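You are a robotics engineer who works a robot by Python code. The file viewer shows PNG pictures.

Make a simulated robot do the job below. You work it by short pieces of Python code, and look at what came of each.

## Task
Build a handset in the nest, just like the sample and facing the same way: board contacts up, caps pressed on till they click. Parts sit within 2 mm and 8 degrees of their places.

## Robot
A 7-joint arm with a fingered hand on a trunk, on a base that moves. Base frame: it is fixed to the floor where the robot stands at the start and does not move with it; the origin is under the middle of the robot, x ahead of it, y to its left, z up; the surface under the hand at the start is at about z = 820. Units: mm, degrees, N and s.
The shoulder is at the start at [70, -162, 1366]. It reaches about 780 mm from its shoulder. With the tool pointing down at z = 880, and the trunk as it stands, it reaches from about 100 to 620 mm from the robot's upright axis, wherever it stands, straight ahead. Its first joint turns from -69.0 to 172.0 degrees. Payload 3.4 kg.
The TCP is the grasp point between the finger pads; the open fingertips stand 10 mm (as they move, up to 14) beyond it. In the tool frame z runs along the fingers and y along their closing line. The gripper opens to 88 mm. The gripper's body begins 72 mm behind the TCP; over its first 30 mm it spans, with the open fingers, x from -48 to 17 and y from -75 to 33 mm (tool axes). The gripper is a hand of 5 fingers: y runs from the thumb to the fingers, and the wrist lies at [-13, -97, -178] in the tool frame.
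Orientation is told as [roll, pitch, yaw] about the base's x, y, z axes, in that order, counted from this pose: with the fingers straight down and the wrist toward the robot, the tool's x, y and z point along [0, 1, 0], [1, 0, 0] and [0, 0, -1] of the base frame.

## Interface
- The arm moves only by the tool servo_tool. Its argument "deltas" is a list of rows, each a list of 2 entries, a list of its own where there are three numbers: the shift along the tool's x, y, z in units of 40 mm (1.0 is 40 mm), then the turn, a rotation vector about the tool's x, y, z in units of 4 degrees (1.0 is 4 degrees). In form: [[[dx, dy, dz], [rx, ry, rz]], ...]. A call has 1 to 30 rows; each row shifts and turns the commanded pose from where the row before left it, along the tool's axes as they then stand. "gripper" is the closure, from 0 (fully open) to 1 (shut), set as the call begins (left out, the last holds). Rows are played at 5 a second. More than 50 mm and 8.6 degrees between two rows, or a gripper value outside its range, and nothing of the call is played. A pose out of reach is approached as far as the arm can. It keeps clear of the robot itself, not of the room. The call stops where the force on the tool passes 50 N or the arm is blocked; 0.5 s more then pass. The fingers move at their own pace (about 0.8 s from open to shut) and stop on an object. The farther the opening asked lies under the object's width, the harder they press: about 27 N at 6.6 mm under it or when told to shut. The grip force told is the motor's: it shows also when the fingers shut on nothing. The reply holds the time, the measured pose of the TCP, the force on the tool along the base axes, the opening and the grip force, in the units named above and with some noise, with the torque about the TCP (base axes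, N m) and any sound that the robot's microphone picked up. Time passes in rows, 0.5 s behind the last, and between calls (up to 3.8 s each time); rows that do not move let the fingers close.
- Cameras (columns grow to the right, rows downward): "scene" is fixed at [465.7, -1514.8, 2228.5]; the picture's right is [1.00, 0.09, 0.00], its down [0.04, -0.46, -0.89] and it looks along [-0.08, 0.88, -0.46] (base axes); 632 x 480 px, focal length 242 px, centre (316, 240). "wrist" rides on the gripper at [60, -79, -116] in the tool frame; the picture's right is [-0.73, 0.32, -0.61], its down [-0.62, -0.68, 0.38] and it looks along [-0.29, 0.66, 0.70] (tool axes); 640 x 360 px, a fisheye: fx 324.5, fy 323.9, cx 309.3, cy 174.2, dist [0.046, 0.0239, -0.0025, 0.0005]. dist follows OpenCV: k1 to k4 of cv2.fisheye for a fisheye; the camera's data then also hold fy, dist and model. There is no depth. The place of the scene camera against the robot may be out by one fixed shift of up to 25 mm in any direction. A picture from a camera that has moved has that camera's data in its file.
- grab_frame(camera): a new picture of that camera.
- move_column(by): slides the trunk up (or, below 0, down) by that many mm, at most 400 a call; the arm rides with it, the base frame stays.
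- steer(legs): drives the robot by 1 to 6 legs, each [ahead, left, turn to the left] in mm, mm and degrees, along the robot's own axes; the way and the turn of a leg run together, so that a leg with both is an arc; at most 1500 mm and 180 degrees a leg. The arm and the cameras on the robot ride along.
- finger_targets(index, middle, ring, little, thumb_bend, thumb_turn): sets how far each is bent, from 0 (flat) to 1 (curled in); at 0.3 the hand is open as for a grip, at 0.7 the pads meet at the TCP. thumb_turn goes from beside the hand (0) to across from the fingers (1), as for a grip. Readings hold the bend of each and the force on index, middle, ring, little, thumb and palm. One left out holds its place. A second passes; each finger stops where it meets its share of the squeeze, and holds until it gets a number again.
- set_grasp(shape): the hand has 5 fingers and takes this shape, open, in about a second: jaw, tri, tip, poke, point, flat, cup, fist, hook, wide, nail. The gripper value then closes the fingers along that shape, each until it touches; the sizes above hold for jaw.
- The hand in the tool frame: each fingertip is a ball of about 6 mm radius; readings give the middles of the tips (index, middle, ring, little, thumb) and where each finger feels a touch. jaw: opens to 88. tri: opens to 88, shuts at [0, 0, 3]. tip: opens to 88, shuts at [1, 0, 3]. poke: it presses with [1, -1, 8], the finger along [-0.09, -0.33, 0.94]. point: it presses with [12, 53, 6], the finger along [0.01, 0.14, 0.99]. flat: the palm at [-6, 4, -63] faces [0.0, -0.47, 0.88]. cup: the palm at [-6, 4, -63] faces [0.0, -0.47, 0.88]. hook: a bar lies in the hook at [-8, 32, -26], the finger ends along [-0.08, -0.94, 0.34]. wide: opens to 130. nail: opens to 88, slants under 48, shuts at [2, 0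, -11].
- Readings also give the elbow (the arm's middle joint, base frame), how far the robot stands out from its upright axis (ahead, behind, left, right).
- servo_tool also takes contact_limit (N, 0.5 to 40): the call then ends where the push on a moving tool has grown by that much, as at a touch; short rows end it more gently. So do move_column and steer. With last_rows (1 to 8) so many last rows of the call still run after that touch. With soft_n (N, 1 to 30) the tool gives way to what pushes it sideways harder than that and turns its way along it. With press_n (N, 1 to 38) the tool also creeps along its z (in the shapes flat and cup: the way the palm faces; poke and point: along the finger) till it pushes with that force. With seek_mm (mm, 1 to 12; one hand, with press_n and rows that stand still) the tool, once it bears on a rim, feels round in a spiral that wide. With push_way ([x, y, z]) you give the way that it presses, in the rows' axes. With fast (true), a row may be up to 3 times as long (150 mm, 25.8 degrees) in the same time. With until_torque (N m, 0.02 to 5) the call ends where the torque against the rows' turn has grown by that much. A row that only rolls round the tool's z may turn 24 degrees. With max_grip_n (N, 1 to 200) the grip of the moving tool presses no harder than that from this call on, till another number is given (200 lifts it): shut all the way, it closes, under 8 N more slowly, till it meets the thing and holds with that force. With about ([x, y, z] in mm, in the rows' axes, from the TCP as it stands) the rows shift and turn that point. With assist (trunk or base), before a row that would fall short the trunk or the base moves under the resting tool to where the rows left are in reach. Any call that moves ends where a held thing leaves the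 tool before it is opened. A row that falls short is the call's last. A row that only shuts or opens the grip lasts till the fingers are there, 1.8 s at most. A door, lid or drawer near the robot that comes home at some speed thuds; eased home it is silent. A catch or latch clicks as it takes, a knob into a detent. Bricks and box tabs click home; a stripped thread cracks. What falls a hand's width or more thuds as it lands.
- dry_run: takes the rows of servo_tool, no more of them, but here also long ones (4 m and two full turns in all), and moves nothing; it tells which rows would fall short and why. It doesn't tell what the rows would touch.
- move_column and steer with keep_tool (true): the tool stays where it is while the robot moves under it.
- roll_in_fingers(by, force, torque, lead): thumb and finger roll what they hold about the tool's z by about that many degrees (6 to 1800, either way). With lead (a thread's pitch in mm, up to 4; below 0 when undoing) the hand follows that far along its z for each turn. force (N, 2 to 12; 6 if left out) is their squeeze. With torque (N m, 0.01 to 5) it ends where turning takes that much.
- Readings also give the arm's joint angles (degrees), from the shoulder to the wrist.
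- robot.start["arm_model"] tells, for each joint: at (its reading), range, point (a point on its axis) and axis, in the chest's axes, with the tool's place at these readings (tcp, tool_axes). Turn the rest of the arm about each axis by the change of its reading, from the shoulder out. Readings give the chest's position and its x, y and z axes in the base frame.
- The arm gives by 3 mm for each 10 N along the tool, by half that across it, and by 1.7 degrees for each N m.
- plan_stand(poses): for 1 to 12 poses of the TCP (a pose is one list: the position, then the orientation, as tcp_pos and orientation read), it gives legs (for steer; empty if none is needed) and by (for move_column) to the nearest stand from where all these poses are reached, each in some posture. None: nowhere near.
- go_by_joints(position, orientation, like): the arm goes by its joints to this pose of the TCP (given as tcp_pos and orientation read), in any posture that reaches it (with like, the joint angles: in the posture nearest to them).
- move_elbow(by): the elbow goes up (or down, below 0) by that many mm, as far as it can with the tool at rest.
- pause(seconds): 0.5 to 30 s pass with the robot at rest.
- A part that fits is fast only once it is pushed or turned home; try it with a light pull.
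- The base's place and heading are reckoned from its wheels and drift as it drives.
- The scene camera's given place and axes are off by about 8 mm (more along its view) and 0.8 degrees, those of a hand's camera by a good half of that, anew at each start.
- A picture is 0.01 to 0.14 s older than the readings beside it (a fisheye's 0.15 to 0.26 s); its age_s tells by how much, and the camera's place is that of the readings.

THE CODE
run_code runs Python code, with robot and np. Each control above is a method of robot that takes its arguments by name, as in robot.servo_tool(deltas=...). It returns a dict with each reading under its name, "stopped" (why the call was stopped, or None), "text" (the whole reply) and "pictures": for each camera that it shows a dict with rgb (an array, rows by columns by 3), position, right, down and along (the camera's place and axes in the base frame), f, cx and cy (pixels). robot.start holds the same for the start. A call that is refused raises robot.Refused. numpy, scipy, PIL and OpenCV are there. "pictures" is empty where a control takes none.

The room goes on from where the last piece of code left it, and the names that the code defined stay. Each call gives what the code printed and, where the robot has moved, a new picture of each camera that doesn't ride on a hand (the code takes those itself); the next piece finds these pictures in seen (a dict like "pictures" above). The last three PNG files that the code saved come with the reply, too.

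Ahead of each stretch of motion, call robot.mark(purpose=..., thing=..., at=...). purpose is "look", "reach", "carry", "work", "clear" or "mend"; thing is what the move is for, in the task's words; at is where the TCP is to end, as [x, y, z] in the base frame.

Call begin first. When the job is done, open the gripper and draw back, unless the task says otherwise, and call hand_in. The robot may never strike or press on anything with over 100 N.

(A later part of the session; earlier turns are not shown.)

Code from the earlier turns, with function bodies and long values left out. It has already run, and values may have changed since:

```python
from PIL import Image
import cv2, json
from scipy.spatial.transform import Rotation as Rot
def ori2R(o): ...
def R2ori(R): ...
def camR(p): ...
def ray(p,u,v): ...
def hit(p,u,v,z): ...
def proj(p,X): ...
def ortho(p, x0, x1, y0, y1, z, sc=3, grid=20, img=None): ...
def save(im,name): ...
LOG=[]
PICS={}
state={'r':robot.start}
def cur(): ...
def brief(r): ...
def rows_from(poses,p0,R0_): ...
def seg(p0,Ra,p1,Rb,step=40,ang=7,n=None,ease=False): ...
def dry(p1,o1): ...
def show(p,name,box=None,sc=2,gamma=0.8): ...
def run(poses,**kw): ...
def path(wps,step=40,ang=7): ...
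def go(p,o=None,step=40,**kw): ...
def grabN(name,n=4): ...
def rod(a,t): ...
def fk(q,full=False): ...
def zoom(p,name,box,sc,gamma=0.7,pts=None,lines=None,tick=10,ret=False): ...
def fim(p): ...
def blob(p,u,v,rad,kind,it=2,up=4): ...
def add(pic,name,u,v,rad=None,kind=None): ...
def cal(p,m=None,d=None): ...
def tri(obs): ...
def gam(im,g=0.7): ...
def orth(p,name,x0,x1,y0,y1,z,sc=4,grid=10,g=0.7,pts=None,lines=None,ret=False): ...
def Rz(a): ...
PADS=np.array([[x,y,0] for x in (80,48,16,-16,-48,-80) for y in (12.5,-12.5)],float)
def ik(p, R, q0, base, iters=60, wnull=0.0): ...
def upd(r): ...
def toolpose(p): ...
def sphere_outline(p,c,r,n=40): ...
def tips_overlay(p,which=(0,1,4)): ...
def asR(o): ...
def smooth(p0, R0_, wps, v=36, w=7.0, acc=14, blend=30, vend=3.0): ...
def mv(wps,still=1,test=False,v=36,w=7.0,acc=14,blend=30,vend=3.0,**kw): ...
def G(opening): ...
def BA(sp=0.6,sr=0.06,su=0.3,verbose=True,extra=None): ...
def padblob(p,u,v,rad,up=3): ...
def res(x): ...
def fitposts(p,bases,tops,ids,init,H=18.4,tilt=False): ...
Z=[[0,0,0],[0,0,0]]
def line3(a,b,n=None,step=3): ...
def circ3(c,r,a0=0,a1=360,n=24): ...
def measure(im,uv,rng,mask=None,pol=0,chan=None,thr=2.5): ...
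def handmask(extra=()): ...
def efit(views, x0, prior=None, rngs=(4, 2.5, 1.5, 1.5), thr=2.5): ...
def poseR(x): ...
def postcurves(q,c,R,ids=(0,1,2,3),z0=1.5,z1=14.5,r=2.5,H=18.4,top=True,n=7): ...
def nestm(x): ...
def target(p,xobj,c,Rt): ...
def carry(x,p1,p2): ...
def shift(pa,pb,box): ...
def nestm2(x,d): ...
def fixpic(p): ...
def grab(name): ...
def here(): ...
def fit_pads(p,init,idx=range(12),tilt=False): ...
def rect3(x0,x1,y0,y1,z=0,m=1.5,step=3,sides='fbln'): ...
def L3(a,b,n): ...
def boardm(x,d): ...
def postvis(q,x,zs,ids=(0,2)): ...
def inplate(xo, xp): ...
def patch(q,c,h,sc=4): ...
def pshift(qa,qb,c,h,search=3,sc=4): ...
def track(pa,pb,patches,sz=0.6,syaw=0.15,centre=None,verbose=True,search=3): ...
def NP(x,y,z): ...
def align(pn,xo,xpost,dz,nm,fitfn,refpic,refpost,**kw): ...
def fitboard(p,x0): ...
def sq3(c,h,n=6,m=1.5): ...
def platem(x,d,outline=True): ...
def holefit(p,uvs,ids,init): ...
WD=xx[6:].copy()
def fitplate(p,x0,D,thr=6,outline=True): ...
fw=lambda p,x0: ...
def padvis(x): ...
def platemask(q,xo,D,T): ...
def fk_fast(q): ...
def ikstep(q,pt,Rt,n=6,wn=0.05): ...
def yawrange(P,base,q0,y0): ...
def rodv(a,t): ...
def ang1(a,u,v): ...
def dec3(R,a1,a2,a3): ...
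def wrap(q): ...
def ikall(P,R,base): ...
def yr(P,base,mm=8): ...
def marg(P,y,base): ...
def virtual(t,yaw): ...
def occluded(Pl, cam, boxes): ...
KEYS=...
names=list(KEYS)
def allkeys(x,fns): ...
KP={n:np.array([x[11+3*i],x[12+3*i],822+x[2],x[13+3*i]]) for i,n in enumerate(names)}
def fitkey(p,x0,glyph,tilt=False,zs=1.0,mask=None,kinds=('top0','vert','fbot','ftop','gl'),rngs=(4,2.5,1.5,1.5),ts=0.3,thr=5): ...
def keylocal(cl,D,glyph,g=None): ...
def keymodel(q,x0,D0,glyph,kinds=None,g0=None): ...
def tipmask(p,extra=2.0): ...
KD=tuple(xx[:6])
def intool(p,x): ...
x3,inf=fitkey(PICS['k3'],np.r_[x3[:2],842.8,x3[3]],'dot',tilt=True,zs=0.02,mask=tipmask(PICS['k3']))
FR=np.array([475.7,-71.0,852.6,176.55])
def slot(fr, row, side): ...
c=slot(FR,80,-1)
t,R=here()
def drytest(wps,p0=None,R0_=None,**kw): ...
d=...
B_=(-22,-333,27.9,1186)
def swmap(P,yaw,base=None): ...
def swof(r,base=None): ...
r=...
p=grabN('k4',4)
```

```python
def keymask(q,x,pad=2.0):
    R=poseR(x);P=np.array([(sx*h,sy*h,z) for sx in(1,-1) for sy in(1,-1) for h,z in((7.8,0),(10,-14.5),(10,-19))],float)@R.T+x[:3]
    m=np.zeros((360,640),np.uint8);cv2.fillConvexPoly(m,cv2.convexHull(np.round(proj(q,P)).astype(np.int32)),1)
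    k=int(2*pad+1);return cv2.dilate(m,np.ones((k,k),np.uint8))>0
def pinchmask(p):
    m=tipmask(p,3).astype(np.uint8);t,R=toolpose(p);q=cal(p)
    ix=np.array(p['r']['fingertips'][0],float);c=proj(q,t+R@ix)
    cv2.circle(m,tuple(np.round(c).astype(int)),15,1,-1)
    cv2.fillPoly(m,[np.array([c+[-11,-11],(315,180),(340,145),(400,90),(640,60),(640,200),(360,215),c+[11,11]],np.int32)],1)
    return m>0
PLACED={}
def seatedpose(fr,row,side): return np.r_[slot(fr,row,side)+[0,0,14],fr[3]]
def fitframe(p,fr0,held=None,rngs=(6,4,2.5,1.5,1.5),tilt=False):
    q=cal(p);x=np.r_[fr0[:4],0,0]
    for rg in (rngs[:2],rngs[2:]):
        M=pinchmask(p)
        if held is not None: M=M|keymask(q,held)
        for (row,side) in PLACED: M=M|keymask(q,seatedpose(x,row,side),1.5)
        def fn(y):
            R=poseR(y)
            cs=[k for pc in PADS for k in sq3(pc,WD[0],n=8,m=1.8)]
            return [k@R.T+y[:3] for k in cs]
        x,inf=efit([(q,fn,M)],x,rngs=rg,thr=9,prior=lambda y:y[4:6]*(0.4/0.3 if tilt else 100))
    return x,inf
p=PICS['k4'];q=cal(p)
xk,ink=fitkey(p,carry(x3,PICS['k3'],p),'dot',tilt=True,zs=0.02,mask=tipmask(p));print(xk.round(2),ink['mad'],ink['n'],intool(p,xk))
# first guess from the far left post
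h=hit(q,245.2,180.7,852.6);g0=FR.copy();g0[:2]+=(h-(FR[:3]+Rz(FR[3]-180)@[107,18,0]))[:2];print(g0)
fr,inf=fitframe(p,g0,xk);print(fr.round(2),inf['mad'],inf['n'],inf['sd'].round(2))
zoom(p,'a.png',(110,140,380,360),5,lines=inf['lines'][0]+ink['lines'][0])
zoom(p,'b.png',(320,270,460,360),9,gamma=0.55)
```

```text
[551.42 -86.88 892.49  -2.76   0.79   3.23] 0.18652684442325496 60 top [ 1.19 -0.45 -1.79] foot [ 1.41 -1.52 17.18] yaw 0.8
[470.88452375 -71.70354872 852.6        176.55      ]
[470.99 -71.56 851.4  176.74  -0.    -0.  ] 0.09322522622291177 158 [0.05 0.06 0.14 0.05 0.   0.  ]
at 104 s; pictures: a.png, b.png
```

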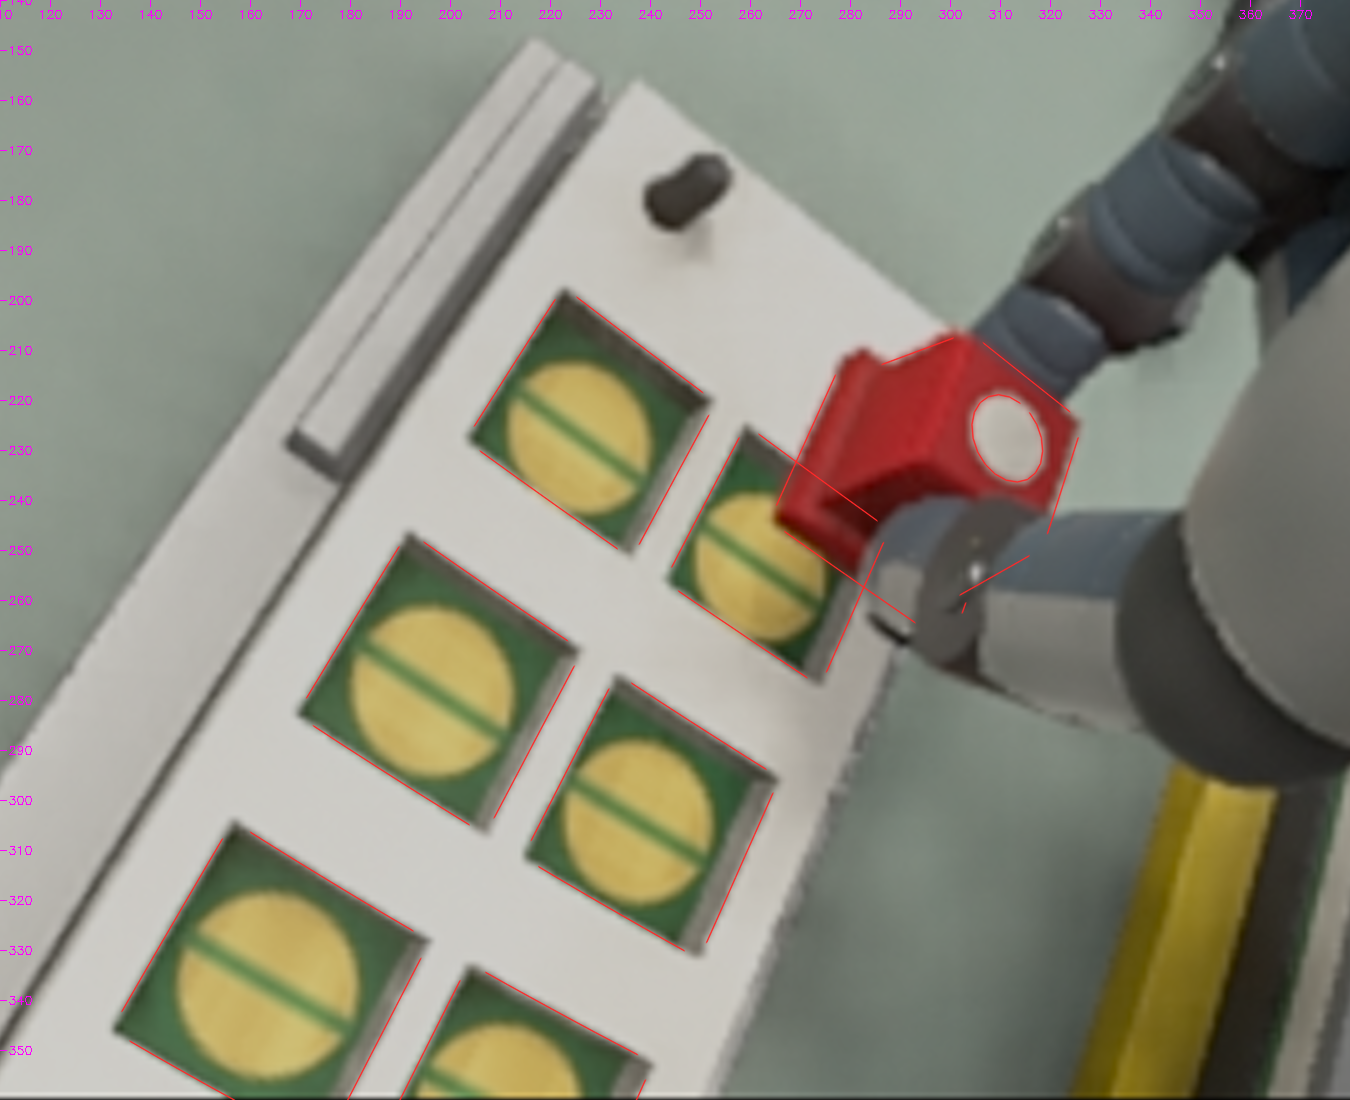

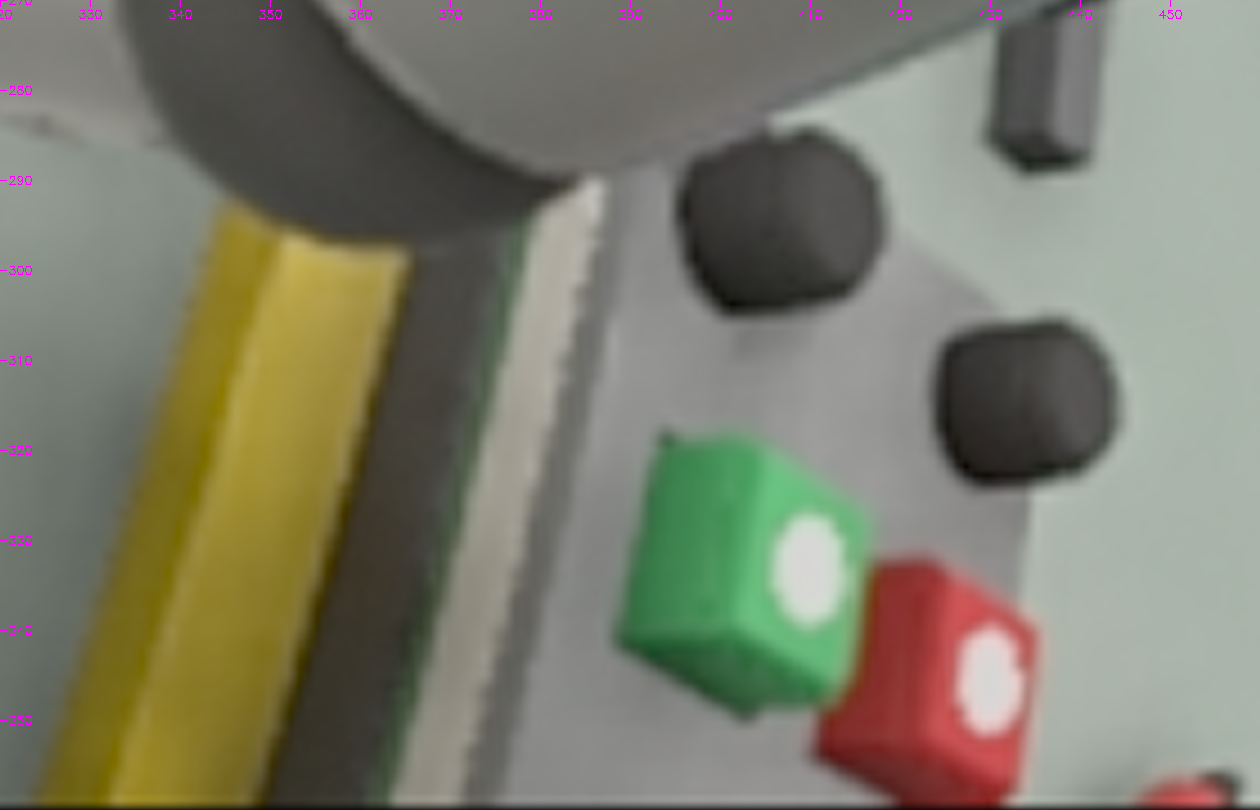

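```python
def keyerr(xk,fr,row,side):
    foot=xk[:3]-poseR(xk)[:,2]*19; e=Rz(180-fr[3])@(foot-slot(fr,row,side)); dy=(xk[3]-fr[3]+45)%90-45
    up=Rz(180-fr[3])@poseR(xk)[:,2]
    return e,dy,np.degrees(up[:2])
def keytarget(p,xk,fr,row,side,gap,off=(0,0),tiltgain=1.0):
    dy=(xk[3]-fr[3]+45)%90-45
    Rt=Rz(xk[3]-dy)@Rot.from_rotvec(np.r_[xk[4:6]*(1-tiltgain),0],degrees=True).as_matrix()
    foot=slot(fr,row,side)+Rz(fr[3]-180)@[off[0],off[1],gap]
    return target(p,xk,foot+Rt[:,2]*19,Rt)
def keylook(nm,prev,xk,fr,glyph,row,side,n=4,pic=True):
    p=grabN(nm,n)
    xk2,ink=fitkey(p,carry(xk,PICS[prev],p),glyph,tilt=True,zs=0.02,mask=tipmask(p))
    fr2,inf=fitframe(p,fr,xk2,rngs=(5,3,2,1.5,1.5))
    e,dy,tl=keyerr(xk2,fr2,row,side)
    print(nm,'key mad %.2f n %d'%(ink['mad'],ink['n']),intool(p,xk2),'| frame',fr2[:4].round(2),'mad %.2f n %d'%(inf['mad'],inf['n']),'\n   ERR',e.round(2),'yaw %.1f'%dy,'tilt',tl.round(1))
    if pic: zoom(p,'a.png',(200,170,370,320),6,lines=inf['lines'][0]+ink['lines'][0])
    return xk2,fr2,e
FR=fr[:4].copy()
tA,RA=keytarget(p,xk,fr,80,-1,3.0);print(tA.round(2),R2ori(RA).round(2))
r=mv([(tA,RA)],v=10,acc=6,vend=2,still=2)
xk,fr,e=keylook('k5','k4',xk,fr,'dot',80,-1); print(r.get('touch'))
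```

```text
[550.62 -89.84 871.65] [-0.67 -3.21 -3.99]
t 105.1 stop None tcp [551.4, -89.3, 871.2] ori [-0.4, -3.1, -3.5] F [0.8, -0.5, -0.7] T [0.02, 0.01, -0.02] open 10.6 gf 9.7
  cam-tcp [551.4 -89.3 871.2] [-0.4  -3.1  -3.69] q [88.2, 10.8, -117.7, 71.4, 54.6, -70.5, 108.4]
k5 key mad 0.21 n 60 top [ 1.31 -0.24 -1.78] foot [ 1.61 -1.65 17.16] yaw 1.2 | frame [472.56 -70.22 852.17 176.68] mad 0.10 n 141 
   ERR [-0.9  -0.48  1.79] yaw 0.8 tilt [ 1.1 -0.5]
[[1.2, 7.0, 4.7], None, None, None, [1.1, -8.8, 2.1]]
at 105 s; pictures: scene, a.png
```

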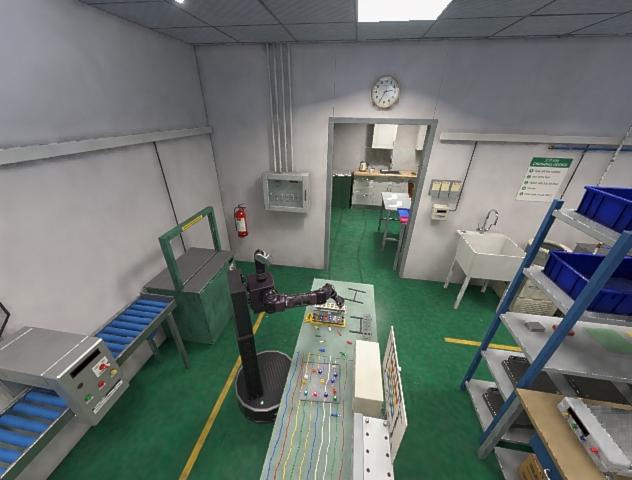

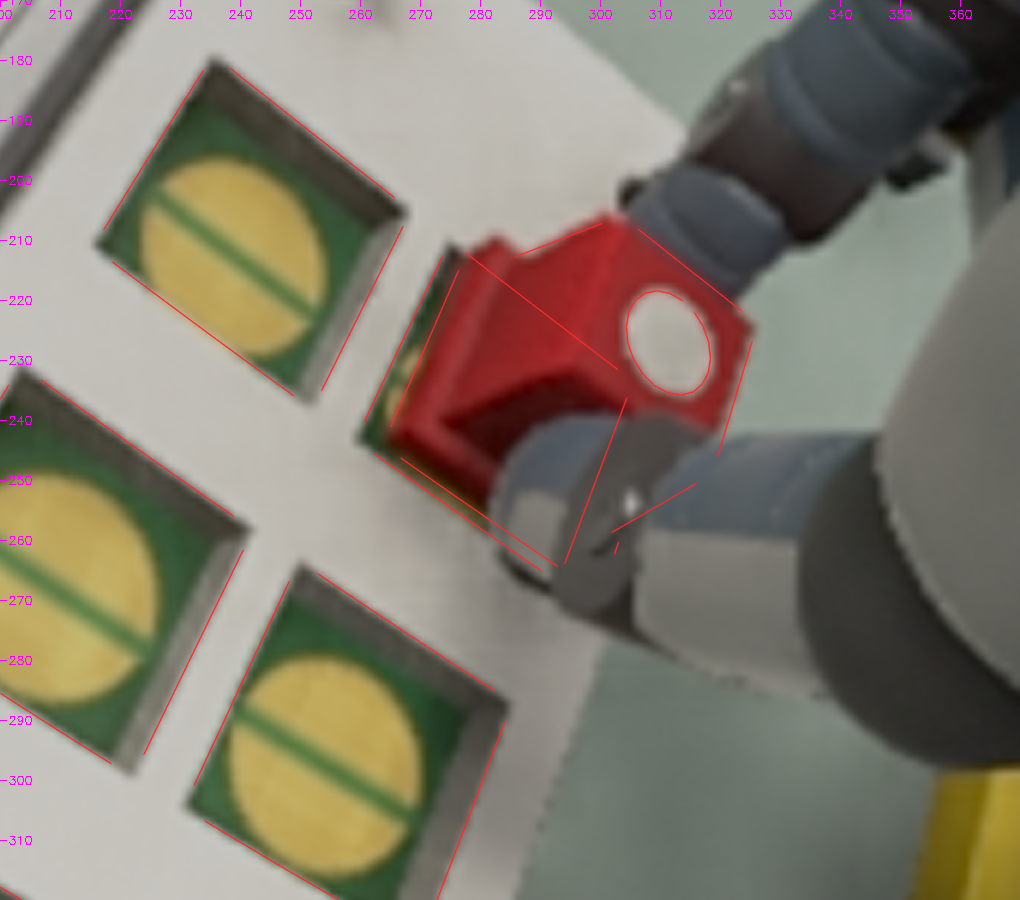

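```python
tA,RA=keytarget(PICS['k5'],xk,fr,80,-1,1.8,off=(0.15,0),tiltgain=0.5)
r=mv([(tA,RA),(tA-[0,0,7.0],RA)],v=1.6,acc=1.6,vend=1.5,blend=0.2,still=1,contact_limit=2.5)
xk,fr,e=keylook('k6','k5',xk,fr,'dot',80,-1); print(r.get('touch'),r['finger forces'])
```

```text
t 106.9 stop stopped in row 7: the force on the tool changed by as much as was asked; the commanded pose now lies on the row's line, as far along as the tool got tcp [553.0, -89.5, 867.4] ori [-1.0, -3.6, -4.5] F [0.5, -0.9, 0.1] T [-0.02, -0.02, 0.04] open 9.4 gf 10.4
  cam-tcp [553.  -89.5 867.4] [-0.95 -3.61 -4.58] q [87.3, 10.0, -117.7, 69.8, 54.2, -71.0, 108.7]
k6 key mad 0.18 n 58 top [ 1.03 -0.48 -1.79] foot [ 1.07 -1.67 17.17] yaw 1.5 | frame [472.42 -71.13 853.05 176.73] mad 0.13 n 127 
   ERR [ 0.93 -0.45 -2.91] yaw 0.1 tilt [-0.   0.8]
[[2.1, 6.2, 3.2], None, None, None, [1.0, -8.6, 0.8]] [7.4, 0.0, 0.0, 0.1, 7.3, 0.1]
at 107 s; pictures: scene, a.png
```

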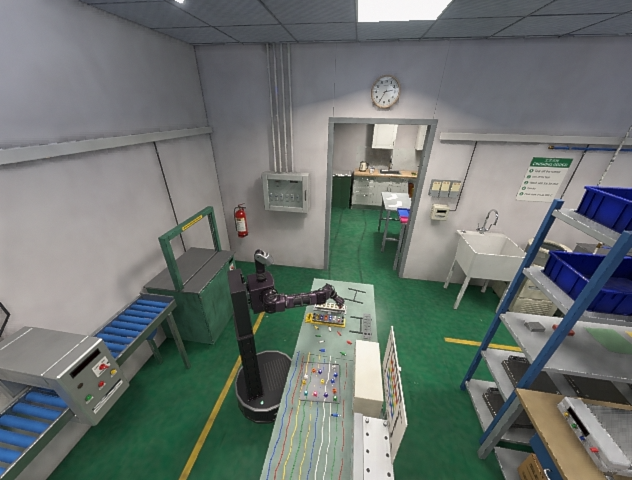

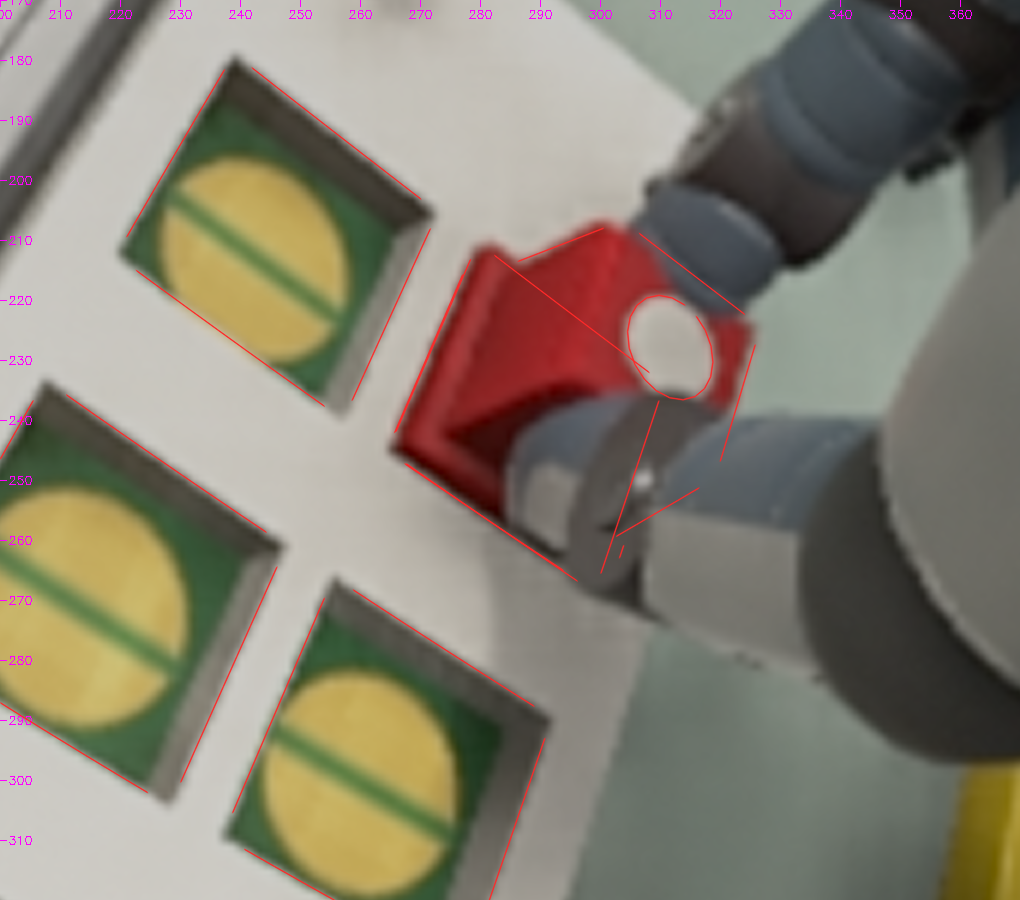

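```python
robot.mark(purpose='clear',thing='red key',at=[553,-89.5,905])
r=upd(robot.servo_tool(deltas=[Z,Z],gripper=G(26)))
p=grabN('k7',4);q=cal(p)
PLACED[(80,-1)]='r'
fr2,inf=fitframe(p,fr,None,rngs=(4,3,2,1.5,1.5))
x0=seatedpose(fr2,80,-1)
xs_,ink=fitkey(p,x0,'dot',tilt=True,zs=0.02,mask=tipmask(p),kinds=('top0','vert','gl'));print(keyerr(xs_,fr2,80,-1),ink['mad'],ink['n'])
zoom(p,'a.png',(200,170,370,320),6,lines=inf['lines'][0]+[proj(q,k) for k in keymodel(q,x0,KD,'dot',('top0','vert','gl'))(x0)])
```

```text
t 108.4 stop None tcp [552.9, -89.7, 867.7] ori [-1.0, -3.6, -4.5] F [0.1, 0.9, -0.8] T [0.0, -0.02, 0.03] open 27.6 gf 0.1
(array([-1.00596615,  1.06473305, -4.9718114 ]), np.float64(-0.008531151696416828), array([ 2.18496216, -2.24859095])) 0.32805317799141787 46
at 108 s; pictures: scene, a.png
```

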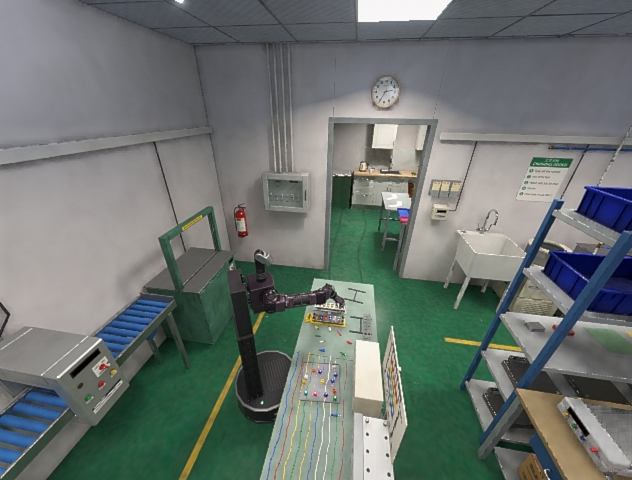

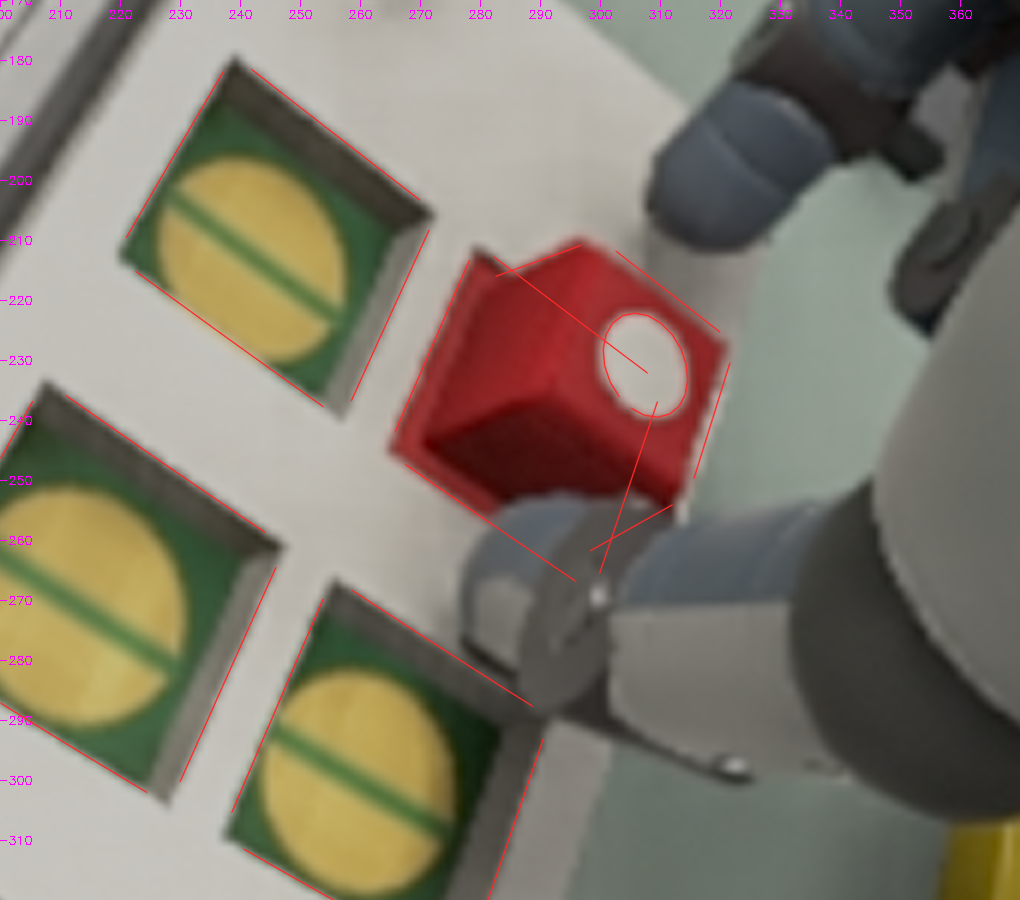

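```python
ZTOP=842.6
def inreach(wps,**kw):
    p0,R0_=here()
    poses=smooth(p0,R0_,wps,**kw); rows=rows_from(poses,p0,R0_)
    if len(rows)>28: return False,len(rows)
    return 'every row is in reach' in robot.dry_run(deltas=rows)['text'],len(rows)
def yawof(R): return R2ori(R)[2]
FAST=dict(v=46,w=7.8,acc=16,blend=55,vend=3.0)
def transit(end,yaw1,zlift,zdown,Rend=None,still=1,vias=None,test=False,**kw):
    t,R=here();y0=yawof(R)
    y1=yaw1
    if vias is None:
        vias=[(x,y,f) for x in (500,530,560,590) for y in (-420,) for f in (0.5,0.3,0.7,0.15,0.85)]
    for x,y,f in vias:
        ym=y0+(y1-y0)*f
        wps=[([t[0],t[1],zlift],ori2R([0,0,y0])),([x,y,915],ori2R([0,0,ym])),([end[0],end[1],zdown],ori2R([0,0,y1])),(end,ori2R([0,0,y1]) if Rend is None else Rend)]
        ok,n=inreach(wps,**FAST)
        if ok:
            print('via',x,y,f,'rows',n)
            if test: return wps
            return mv(wps,still=still,**FAST,**kw)
    raise RuntimeError('no path')
def graspcheck(n,nm):
    p=grabN(nm,4);gl=KEYS[n][3]
    x,inf=fitkey(p,np.r_[KP[n][:2],ZTOP,KP[n][3]],gl,zs=0.02,mask=tipmask(p),rngs=(6,4,2,1.5));t,R=toolpose(p)
    print(nm,x[:4].round(2),'mad %.2f n %d'%(inf['mad'],inf['n']),intool(p,x))
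    zoom(p,'a.png',(200,150,400,320),5.5,lines=inf['lines'][0])
    return x
def reach(n,yaw,label,**kw):
    k=KP[n];end=np.r_[k[:2]+(Rz(yaw)@[0.8,-0.3,0])[:2],ZTOP-2.8]
    robot.mark(purpose='reach',thing=label,at=list(map(float,end)))
    r=transit(end,yaw,912,905,gripper=G(32),**kw)
    return graspcheck(n,n+'_g')
# rise clear of the keys before the fingers open wider
t,R=here()
_=transit(np.r_[KP['g'][:2],840],-3.7,912,905,test=True)
xg=None
k=KP['g'];end=np.r_[k[:2]+(Rz(-3.7)@[0.8,-0.3,0])[:2],ZTOP-2.8]
xg=reach('g',-3.7,'green key')
```

```text
via 500 -420 0.5 rows 20
via 500 -420 0.5 rows 21
t 113.8 stop None tcp [534.0, -758.1, 839.7] ori [0.0, 0.0, -3.4] F [0.0, -0.3, 0.7] T [-0.02, -0.01, 0.01] open 32.4 gf 0.2
  cam-tcp [ 534.  -758.1  839.7] [ 0.07 -0.1  -3.54] q [97.4, 103.4, -131.3, 76.8, 90.0, -19.5, 9.0]
g_g [ 533.94 -759.46  842.6    -2.6 ] mad 0.29 n 66 top [-1.36  0.03 -2.9 ] foot [-1.38 -0.   16.1 ] yaw 0.9
at 114 s; pictures: scene, a.png
```

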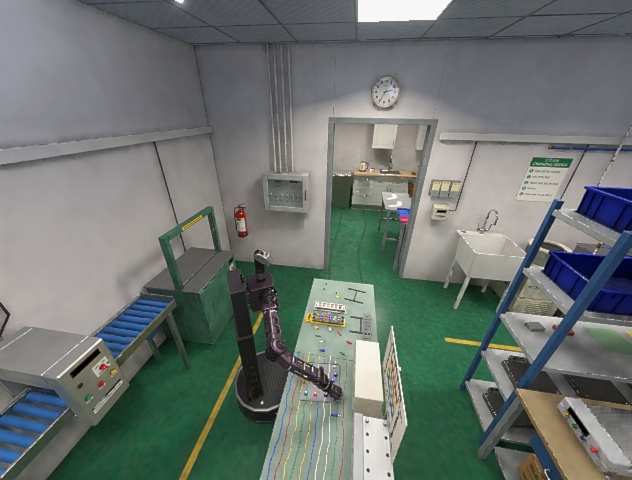

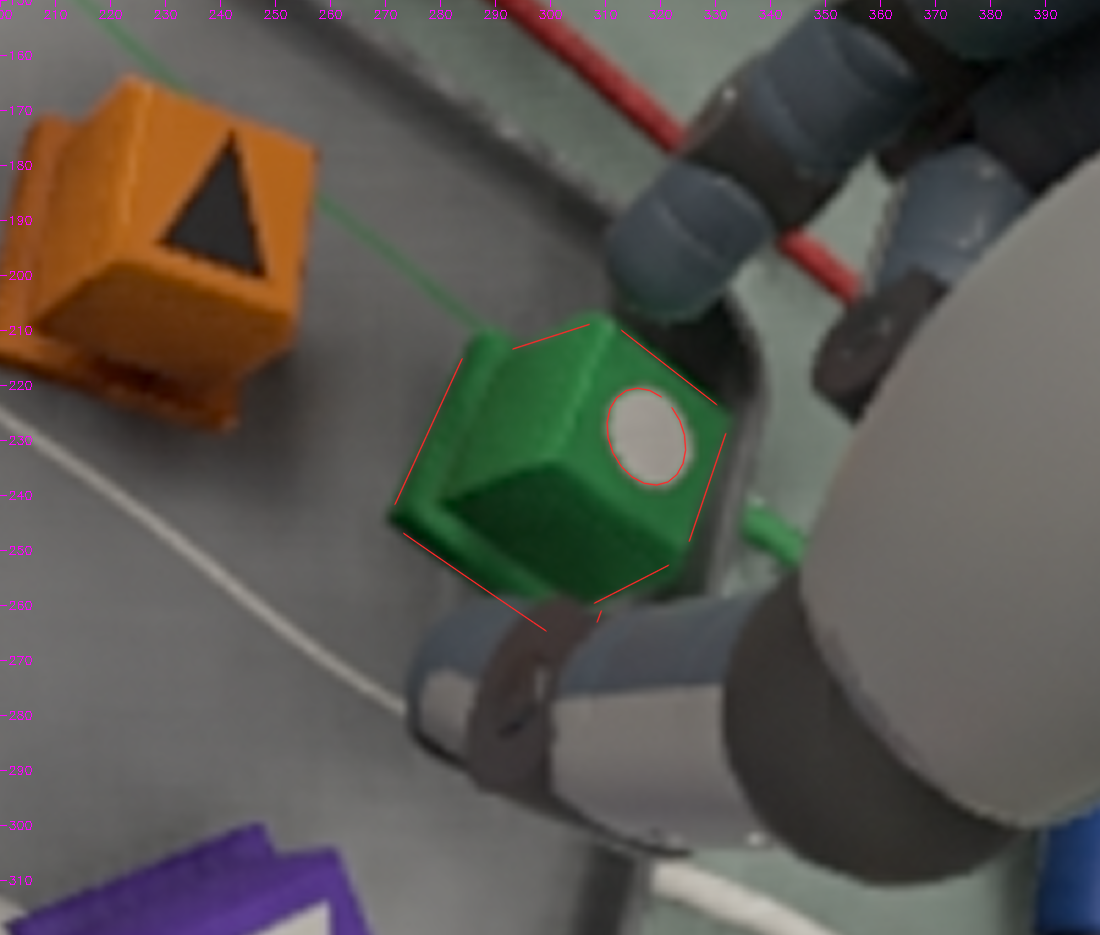

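```python
LEFT=[n for n in names if n!='r']
for n in names:
    KP[n]=fitkey(PICS['h1'],KP[n],KEYS[n][3],zs=0.01,rngs=(2,1.5,1.5,1.5))[0][:4]
KP0={n:KP[n].copy() for n in names}
def pattern(p,keys,d0=(0,0,0.6,0)):
    q=cal(p);M=pinchmask(p);M2=tipmask(p);t,R=toolpose(p);c0=np.r_[t[:2],0]
    use=[]
    for n in keys:
        u=proj(q,KP0[n][:3]);cz=(KP0[n][:3]-q['position'])@q['along']
        if cz>20 and 15<u[0]<470 and 12<u[1]<348 and np.linalg.norm(KP0[n][:3]-q['position'])<260 and not M2[int(u[1]),int(u[0])]: use.append(n)
    def pose(n,d): return np.r_[Rz(d[3])@(KP0[n][:3]-c0)+c0+d[:3],KP0[n][3]+d[3]]
    d=np.array(d0,float)
    for rg in ((6,4),(2.5,1.5,1.5)):
        fns={n:keymodel(q,pose(n,d),KD,KEYS[n][3],('top0','vert','fbot','ftop','gl')) for n in use}
        def near(n): return np.linalg.norm(KP0[n][:2]-t[:2])<12
        views=[(q,(lambda x,n=n:fns[n](pose(n,x))),M2 if near(n) else M) for n in use]
        d,inf=efit(views,d,rngs=rg,thr=5,prior=lambda x:np.array([(x[2]-0.6)*0.4/1.0,x[3]*0.4/0.4]))
    return d,use,inf,{n:pose(n,d) for n in keys}
for pn,ks in (('k1',names),('k2',names),('g_g',LEFT)):
    d,use,inf,ps=pattern(PICS[pn],ks);print(pn,d.round(2),use,round(inf['mad'],2),inf['sd'].round(2),intool(PICS[pn],ps['r' if pn!='g_g' else 'g']))
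zoom(PICS['g_g'],'a.png',(0,0,480,360),2.8,lines=sum(inf['lines'],[]))
```

```text
k1 [0.33 0.08 0.27 0.  ] ['b2', 'o1', 'p2', 'y1', 'p1', 'o2', 'r', 'w2', 'y2', 'pink'] 0.25 [0.02 0.03 0.04 0.02] top [-0.87  0.12 19.23] foot [-0.87  0.06 38.23] yaw -0.8
k2 [ 0.58 -0.78 -0.3   0.05] ['b2', 'o1', 'g', 'p2', 'y1', 'p1', 'o2', 'r', 'w2', 'y2', 'pink'] 0.29 [0.02 0.02 0.04 0.02] top [ 0.27  0.25 -0.8 ] foot [ 0.35  0.34 18.2 ] yaw -0.8
g_g [-1.41  0.13  2.26 -0.07] ['b1', 'b2', 'o1', 'g', 'p2', 'y1'] 0.38 [0.03 0.02 0.05 0.02] top [-0.54 -1.16 -4.56] foot [-0.57 -1.19 14.44] yaw -0.8
at 114 s; pictures: a.png
```

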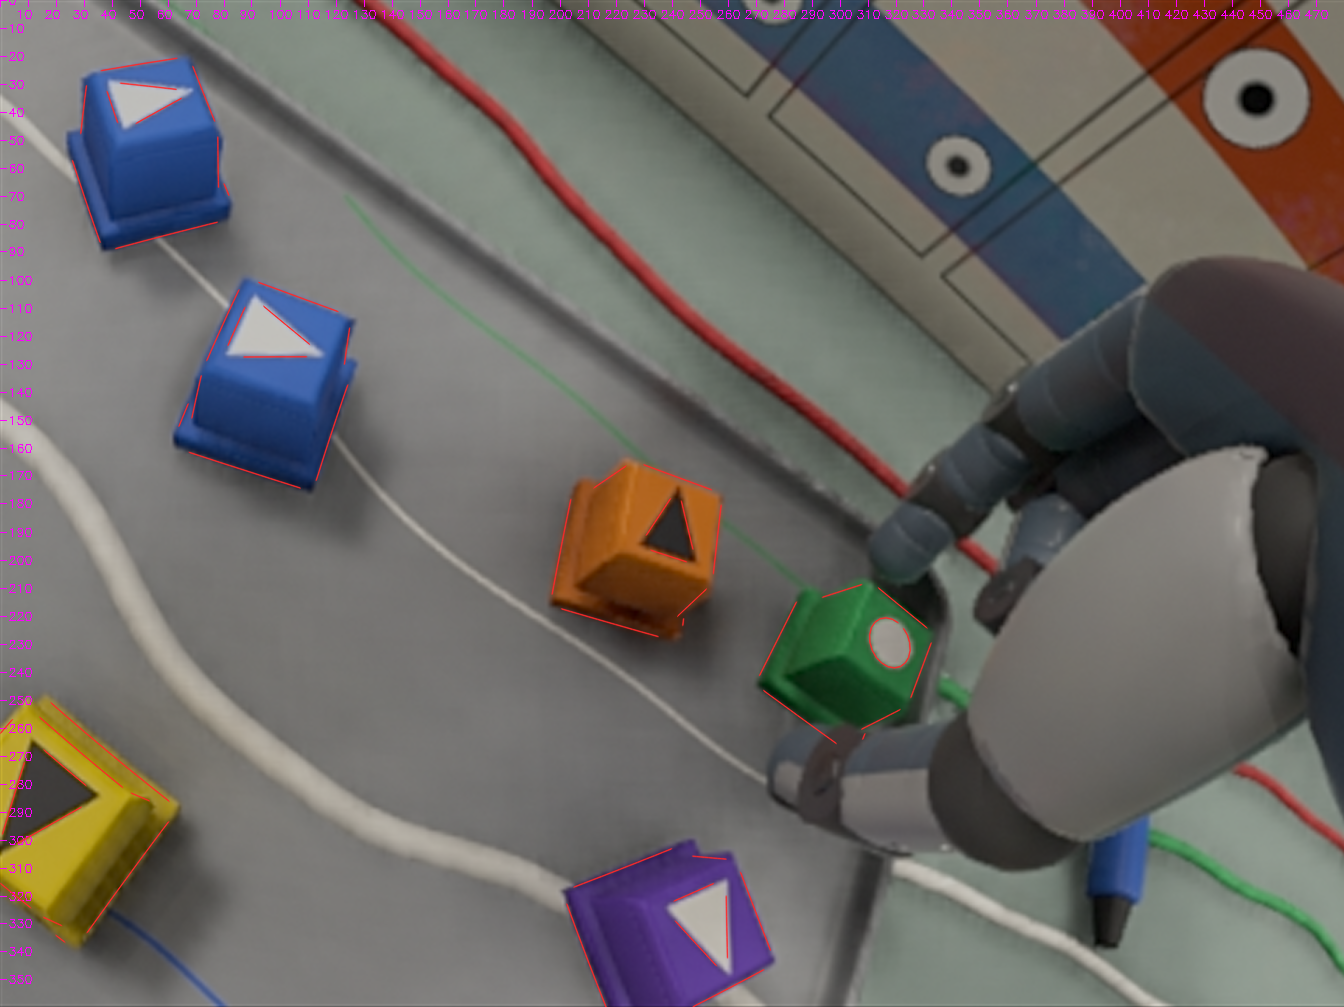

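```python
TY=[]
def touchy(r):
    tc=r.get('touch')
    if tc and tc[0] and tc[4]: return np.array([(tc[0][1]+tc[4][1])/2,(tc[0][2]+tc[4][2])/2,tc[0][1]-tc[4][1]])
def ztouch(p,x,tys,zprior,sp=0.8):
    # slide the key along the line of sight so that it agrees with the finger touches
    t,R=toolpose(p);q=cal(p);ty=np.mean(tys,axis=0)
    c=R.T@(x[:3]-t);up=R.T@poseR(x)[:,2];cam=R.T@(q['position']-t)
    yc=(c+up*((ty[1]-c[2])/up[2]))[1]
    sl=(c[1]-cam[1])/(c[2]-cam[2])
    zt=c[2]+(ty[0]+0.2-yc)/sl; st=np.hypot(0.45/np.sqrt(len(tys)),0.15)/sl
    z=(zt/st**2+zprior/sp**2)/(1/st**2+1/sp**2)
    x=x.copy();x[:3]=t+R@(cam+(c-cam)*(z-cam[2])/(c[2]-cam[2]))
    print('  z by touch %.2f prior %.2f -> %.2f'%(zt,zprior,z));return x
def close(n,x0,F=8):
    global TY,ZP
    gl=KEYS[n][3];t,R=toolpose(PICS[n+'_g']);ZP=(R.T@(x0[:3]-t))[2]-0.6
    r=upd(robot.servo_tool(deltas=[Z]*3,gripper=1.0,max_grip_n=F)); print(r['fingertips'][0],r['fingertips'][4],r.get('touch'),r['finger forces'])
    TY=[touchy(r)]
    p=grabN(n+'_h',4);x,inf=fitkey(p,x0,gl,tilt=True,zs=0.02,mask=tipmask(p))
    x=ztouch(p,x,TY,ZP);print('mad %.2f n %d'%(inf['mad'],inf['n']),intool(p,x))
    zoom(p,'b.png',(240,180,360,290),6,lines=inf['lines'][0])
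    return x
def carrykey(n,xk,row,side,label,turn,gap=6.0,**kw):
    # turn: yaw of the key's glyph wanted in the base frame
    p=PICS[n+'_h'];t,R=toolpose(p)
    dyaw=turn-xk[3]
    yaw1=yawof(R)+dyaw
    R1=ori2R([0,0,yaw1]);foot=R.T@(xk[:3]-poseR(xk)[:,2]*19-t)
    end=slot(FR,row,side)+[0,0,gap]-R1@foot
    robot.mark(purpose='carry',thing=label,at=[float(end[0]),float(end[1]),float(end[2]-gap-2.5)])
    r=transit(end,yaw1,900,925,still=2,**kw)
    TY.append(touchy(r));print(r.get('touch'),r['finger forces'])
    xk2,fr2,e=keylook(n+'_1',n+'_h',xk,FR,KEYS[n][3],row,side)
    xk2=ztouch(PICS[n+'_1'],xk2,TY[-1:],(toolpose(PICS[n+'_1'])[1].T@(xk2[:3]-toolpose(PICS[n+'_1'])[0]))[2],0.5)
    print('   ERR',[np.round(a,2) for a in keyerr(xk2,fr2,row,side)])
    return xk2,fr2
FR=np.array([472.2,-71.0,852.3,176.72])
xk=close('g',ps['g'])
xk,fr=carrykey('g',xk,80,1,'green key',-3.3)
```

```text
t 116.0 stop None tcp [534.0, -758.2, 839.7] ori [0.0, 0.0, -3.4] F [0.6, 0.1, 0.2] T [0.01, 0.01, 0.0] open 13.8 gf 8.0
[1.3, 13.4, 3.1] [-0.5, -10.1, 3.0] [[0.0, 9.6, 3.4], None, None, None, [-0.5, -5.1, 2.9]] [7.4, 0.0, 0.0, 0.0, 7.5, 0.0]
  z by touch -0.69 prior -5.16 -> -2.49
mad 0.20 n 28 top [-1.98 -0.46 -2.49] foot [-2.04  3.42 16.11] yaw 6.4
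via 500 -420 0.5 rows 21
t 117.9 stop stopped in row 8: the held thing left the tool; the commanded pose is now the measured one tcp [520.2, -600.6, 904.8] ori [-0.1, -0.3, -5.0] F [-0.4, 0.2, -0.1] T [-0.03, 0.01, -0.02] open 0.0 gf 0.0
  cam-tcp [ 520.2 -600.6  904.8] [-0.04 -0.33 -5.02] q [93.5, 104.9, -112.9, 114.6, 46.9, -49.5, 61.3]
None [0.0, 0.0, 0.0, 0.0, 0.1, 0.0]
numpy/_core/fromnumeric.py:3860: RuntimeWarning: Mean of empty slice.
  return _methods._mean(a, axis=axis, dtype=dtype,
numpy/_core/_methods.py:144: RuntimeWarning: invalid value encountered in scalar divide
  ret = ret.dtype.type(ret / rcount)
g_1 key mad 0.20 n 23 top [-1.43  0.13 -2.49] foot [-1.63  3.93 16.13] yaw 5.4 | frame [472.2  -71.   852.3  176.72] mad nan n 0 
   ERR [   2.19 -540.25   36.39] yaw 3.5 tilt [-11.7   1. ]
Traceback (most recent call last):
  File "code85", line 41, in <module>
    xk,fr=carrykey('g',xk,80,1,'green key',-3.3)
          ~~~~~~~~^^^^^^^^^^^^^^^^^^^^^^^^^^^^^^
  File "code85", line 36, in carrykey
    xk2=ztouch(PICS[n+'_1'],xk2,TY[-1:],(toolpose(PICS[n+'_1'])[1].T@(xk2[:3]-toolpose(PICS[n+'_1'])[0]))[2],0.5)
  File "code85", line 8, in ztouch
    t,R=toolpose(p);q=cal(p);ty=np.mean(tys,axis=0)
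                                ~~~~~~~^^^^^^^^^^^^
TypeError: unsupported operand type(s) for /: 'NoneType' and 'int'
at 118 s; pictures: scene, b.png, a.png
```

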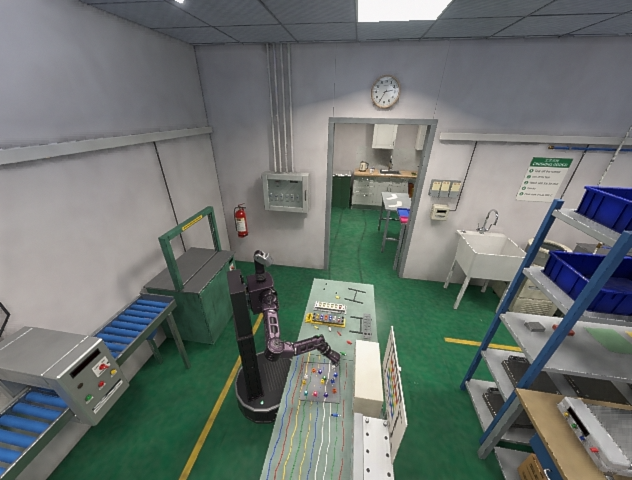

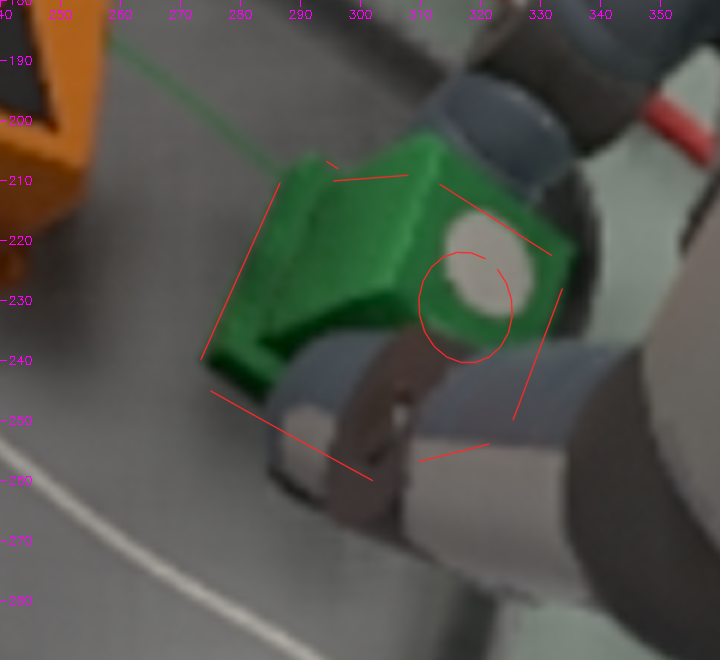

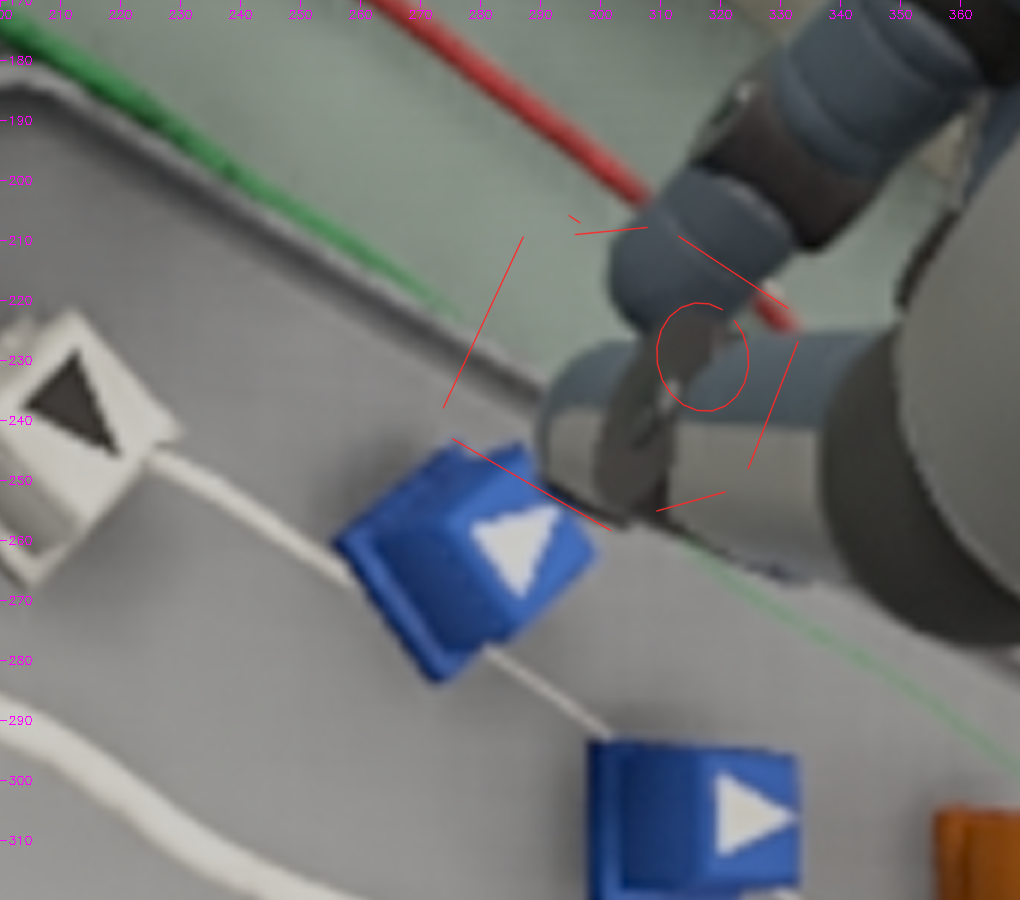

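```python
p=PICS['g_1']; show(p,'a.png')
sc_=robot.grab_frame(camera='scene')['pictures']['scene']
acc=np.mean([robot.grab_frame(camera='scene')['pictures']['scene']['rgb'].astype(np.float32) for i in range(6)],0)
Image.fromarray(acc.astype(np.uint8)).crop((285,335,375,425)).resize((990,990),Image.LANCZOS).save('b.png')
print(LOG[-1]['text'])
```

```text
time: 117.9
tcp_pos: [520.2, -600.6, 904.8]
orientation: [-0.1, -0.3, -5.0]
force: [-0.4, 0.2, -0.1]
ft_torque: [-0.03, 0.01, -0.02]
opening: 0.0
gripper_force: 0.0
shape: tip
bend: [0.66, 0.93, 0.96, 0.96, 0.7, 1.0]
finger forces: [0.0, 0.0, 0.0, 0.0, 0.1, 0.0]
fingertips: [[1.2, 9.3, 4.2], [-6.9, -2.7, -40.7], [-21.5, -6.9, -46.5], [-30.3, -6.9, -52.4], [-0.7, -4.7, 4.1]]
joint angles: [93.5, 104.9, -112.9, 114.6, 46.9, -49.5, 61.3]
elbow: [209.8, -735.4, 1165.4]
joints allow a turn about the tool's z of: [40.0, -30.0]
trunk travel left (down, up): [-667.0, 273.0]
robot x, y, heading: [-22.1, -332.0, 27.9]
stands out: [389.0, 261.0, 261.0, 546.0]
chest position: [-21.0, -335.3, 1181.6]
chest axes: [[0.883, 0.4694, 0.0012], [-0.4694, 0.883, 0.0032], [0.0004, -0.0034, 1.0]]
stopped in row 8: the held thing left the tool; the commanded pose is now the measured one
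at 118 s; pictures: a.png, b.png
```

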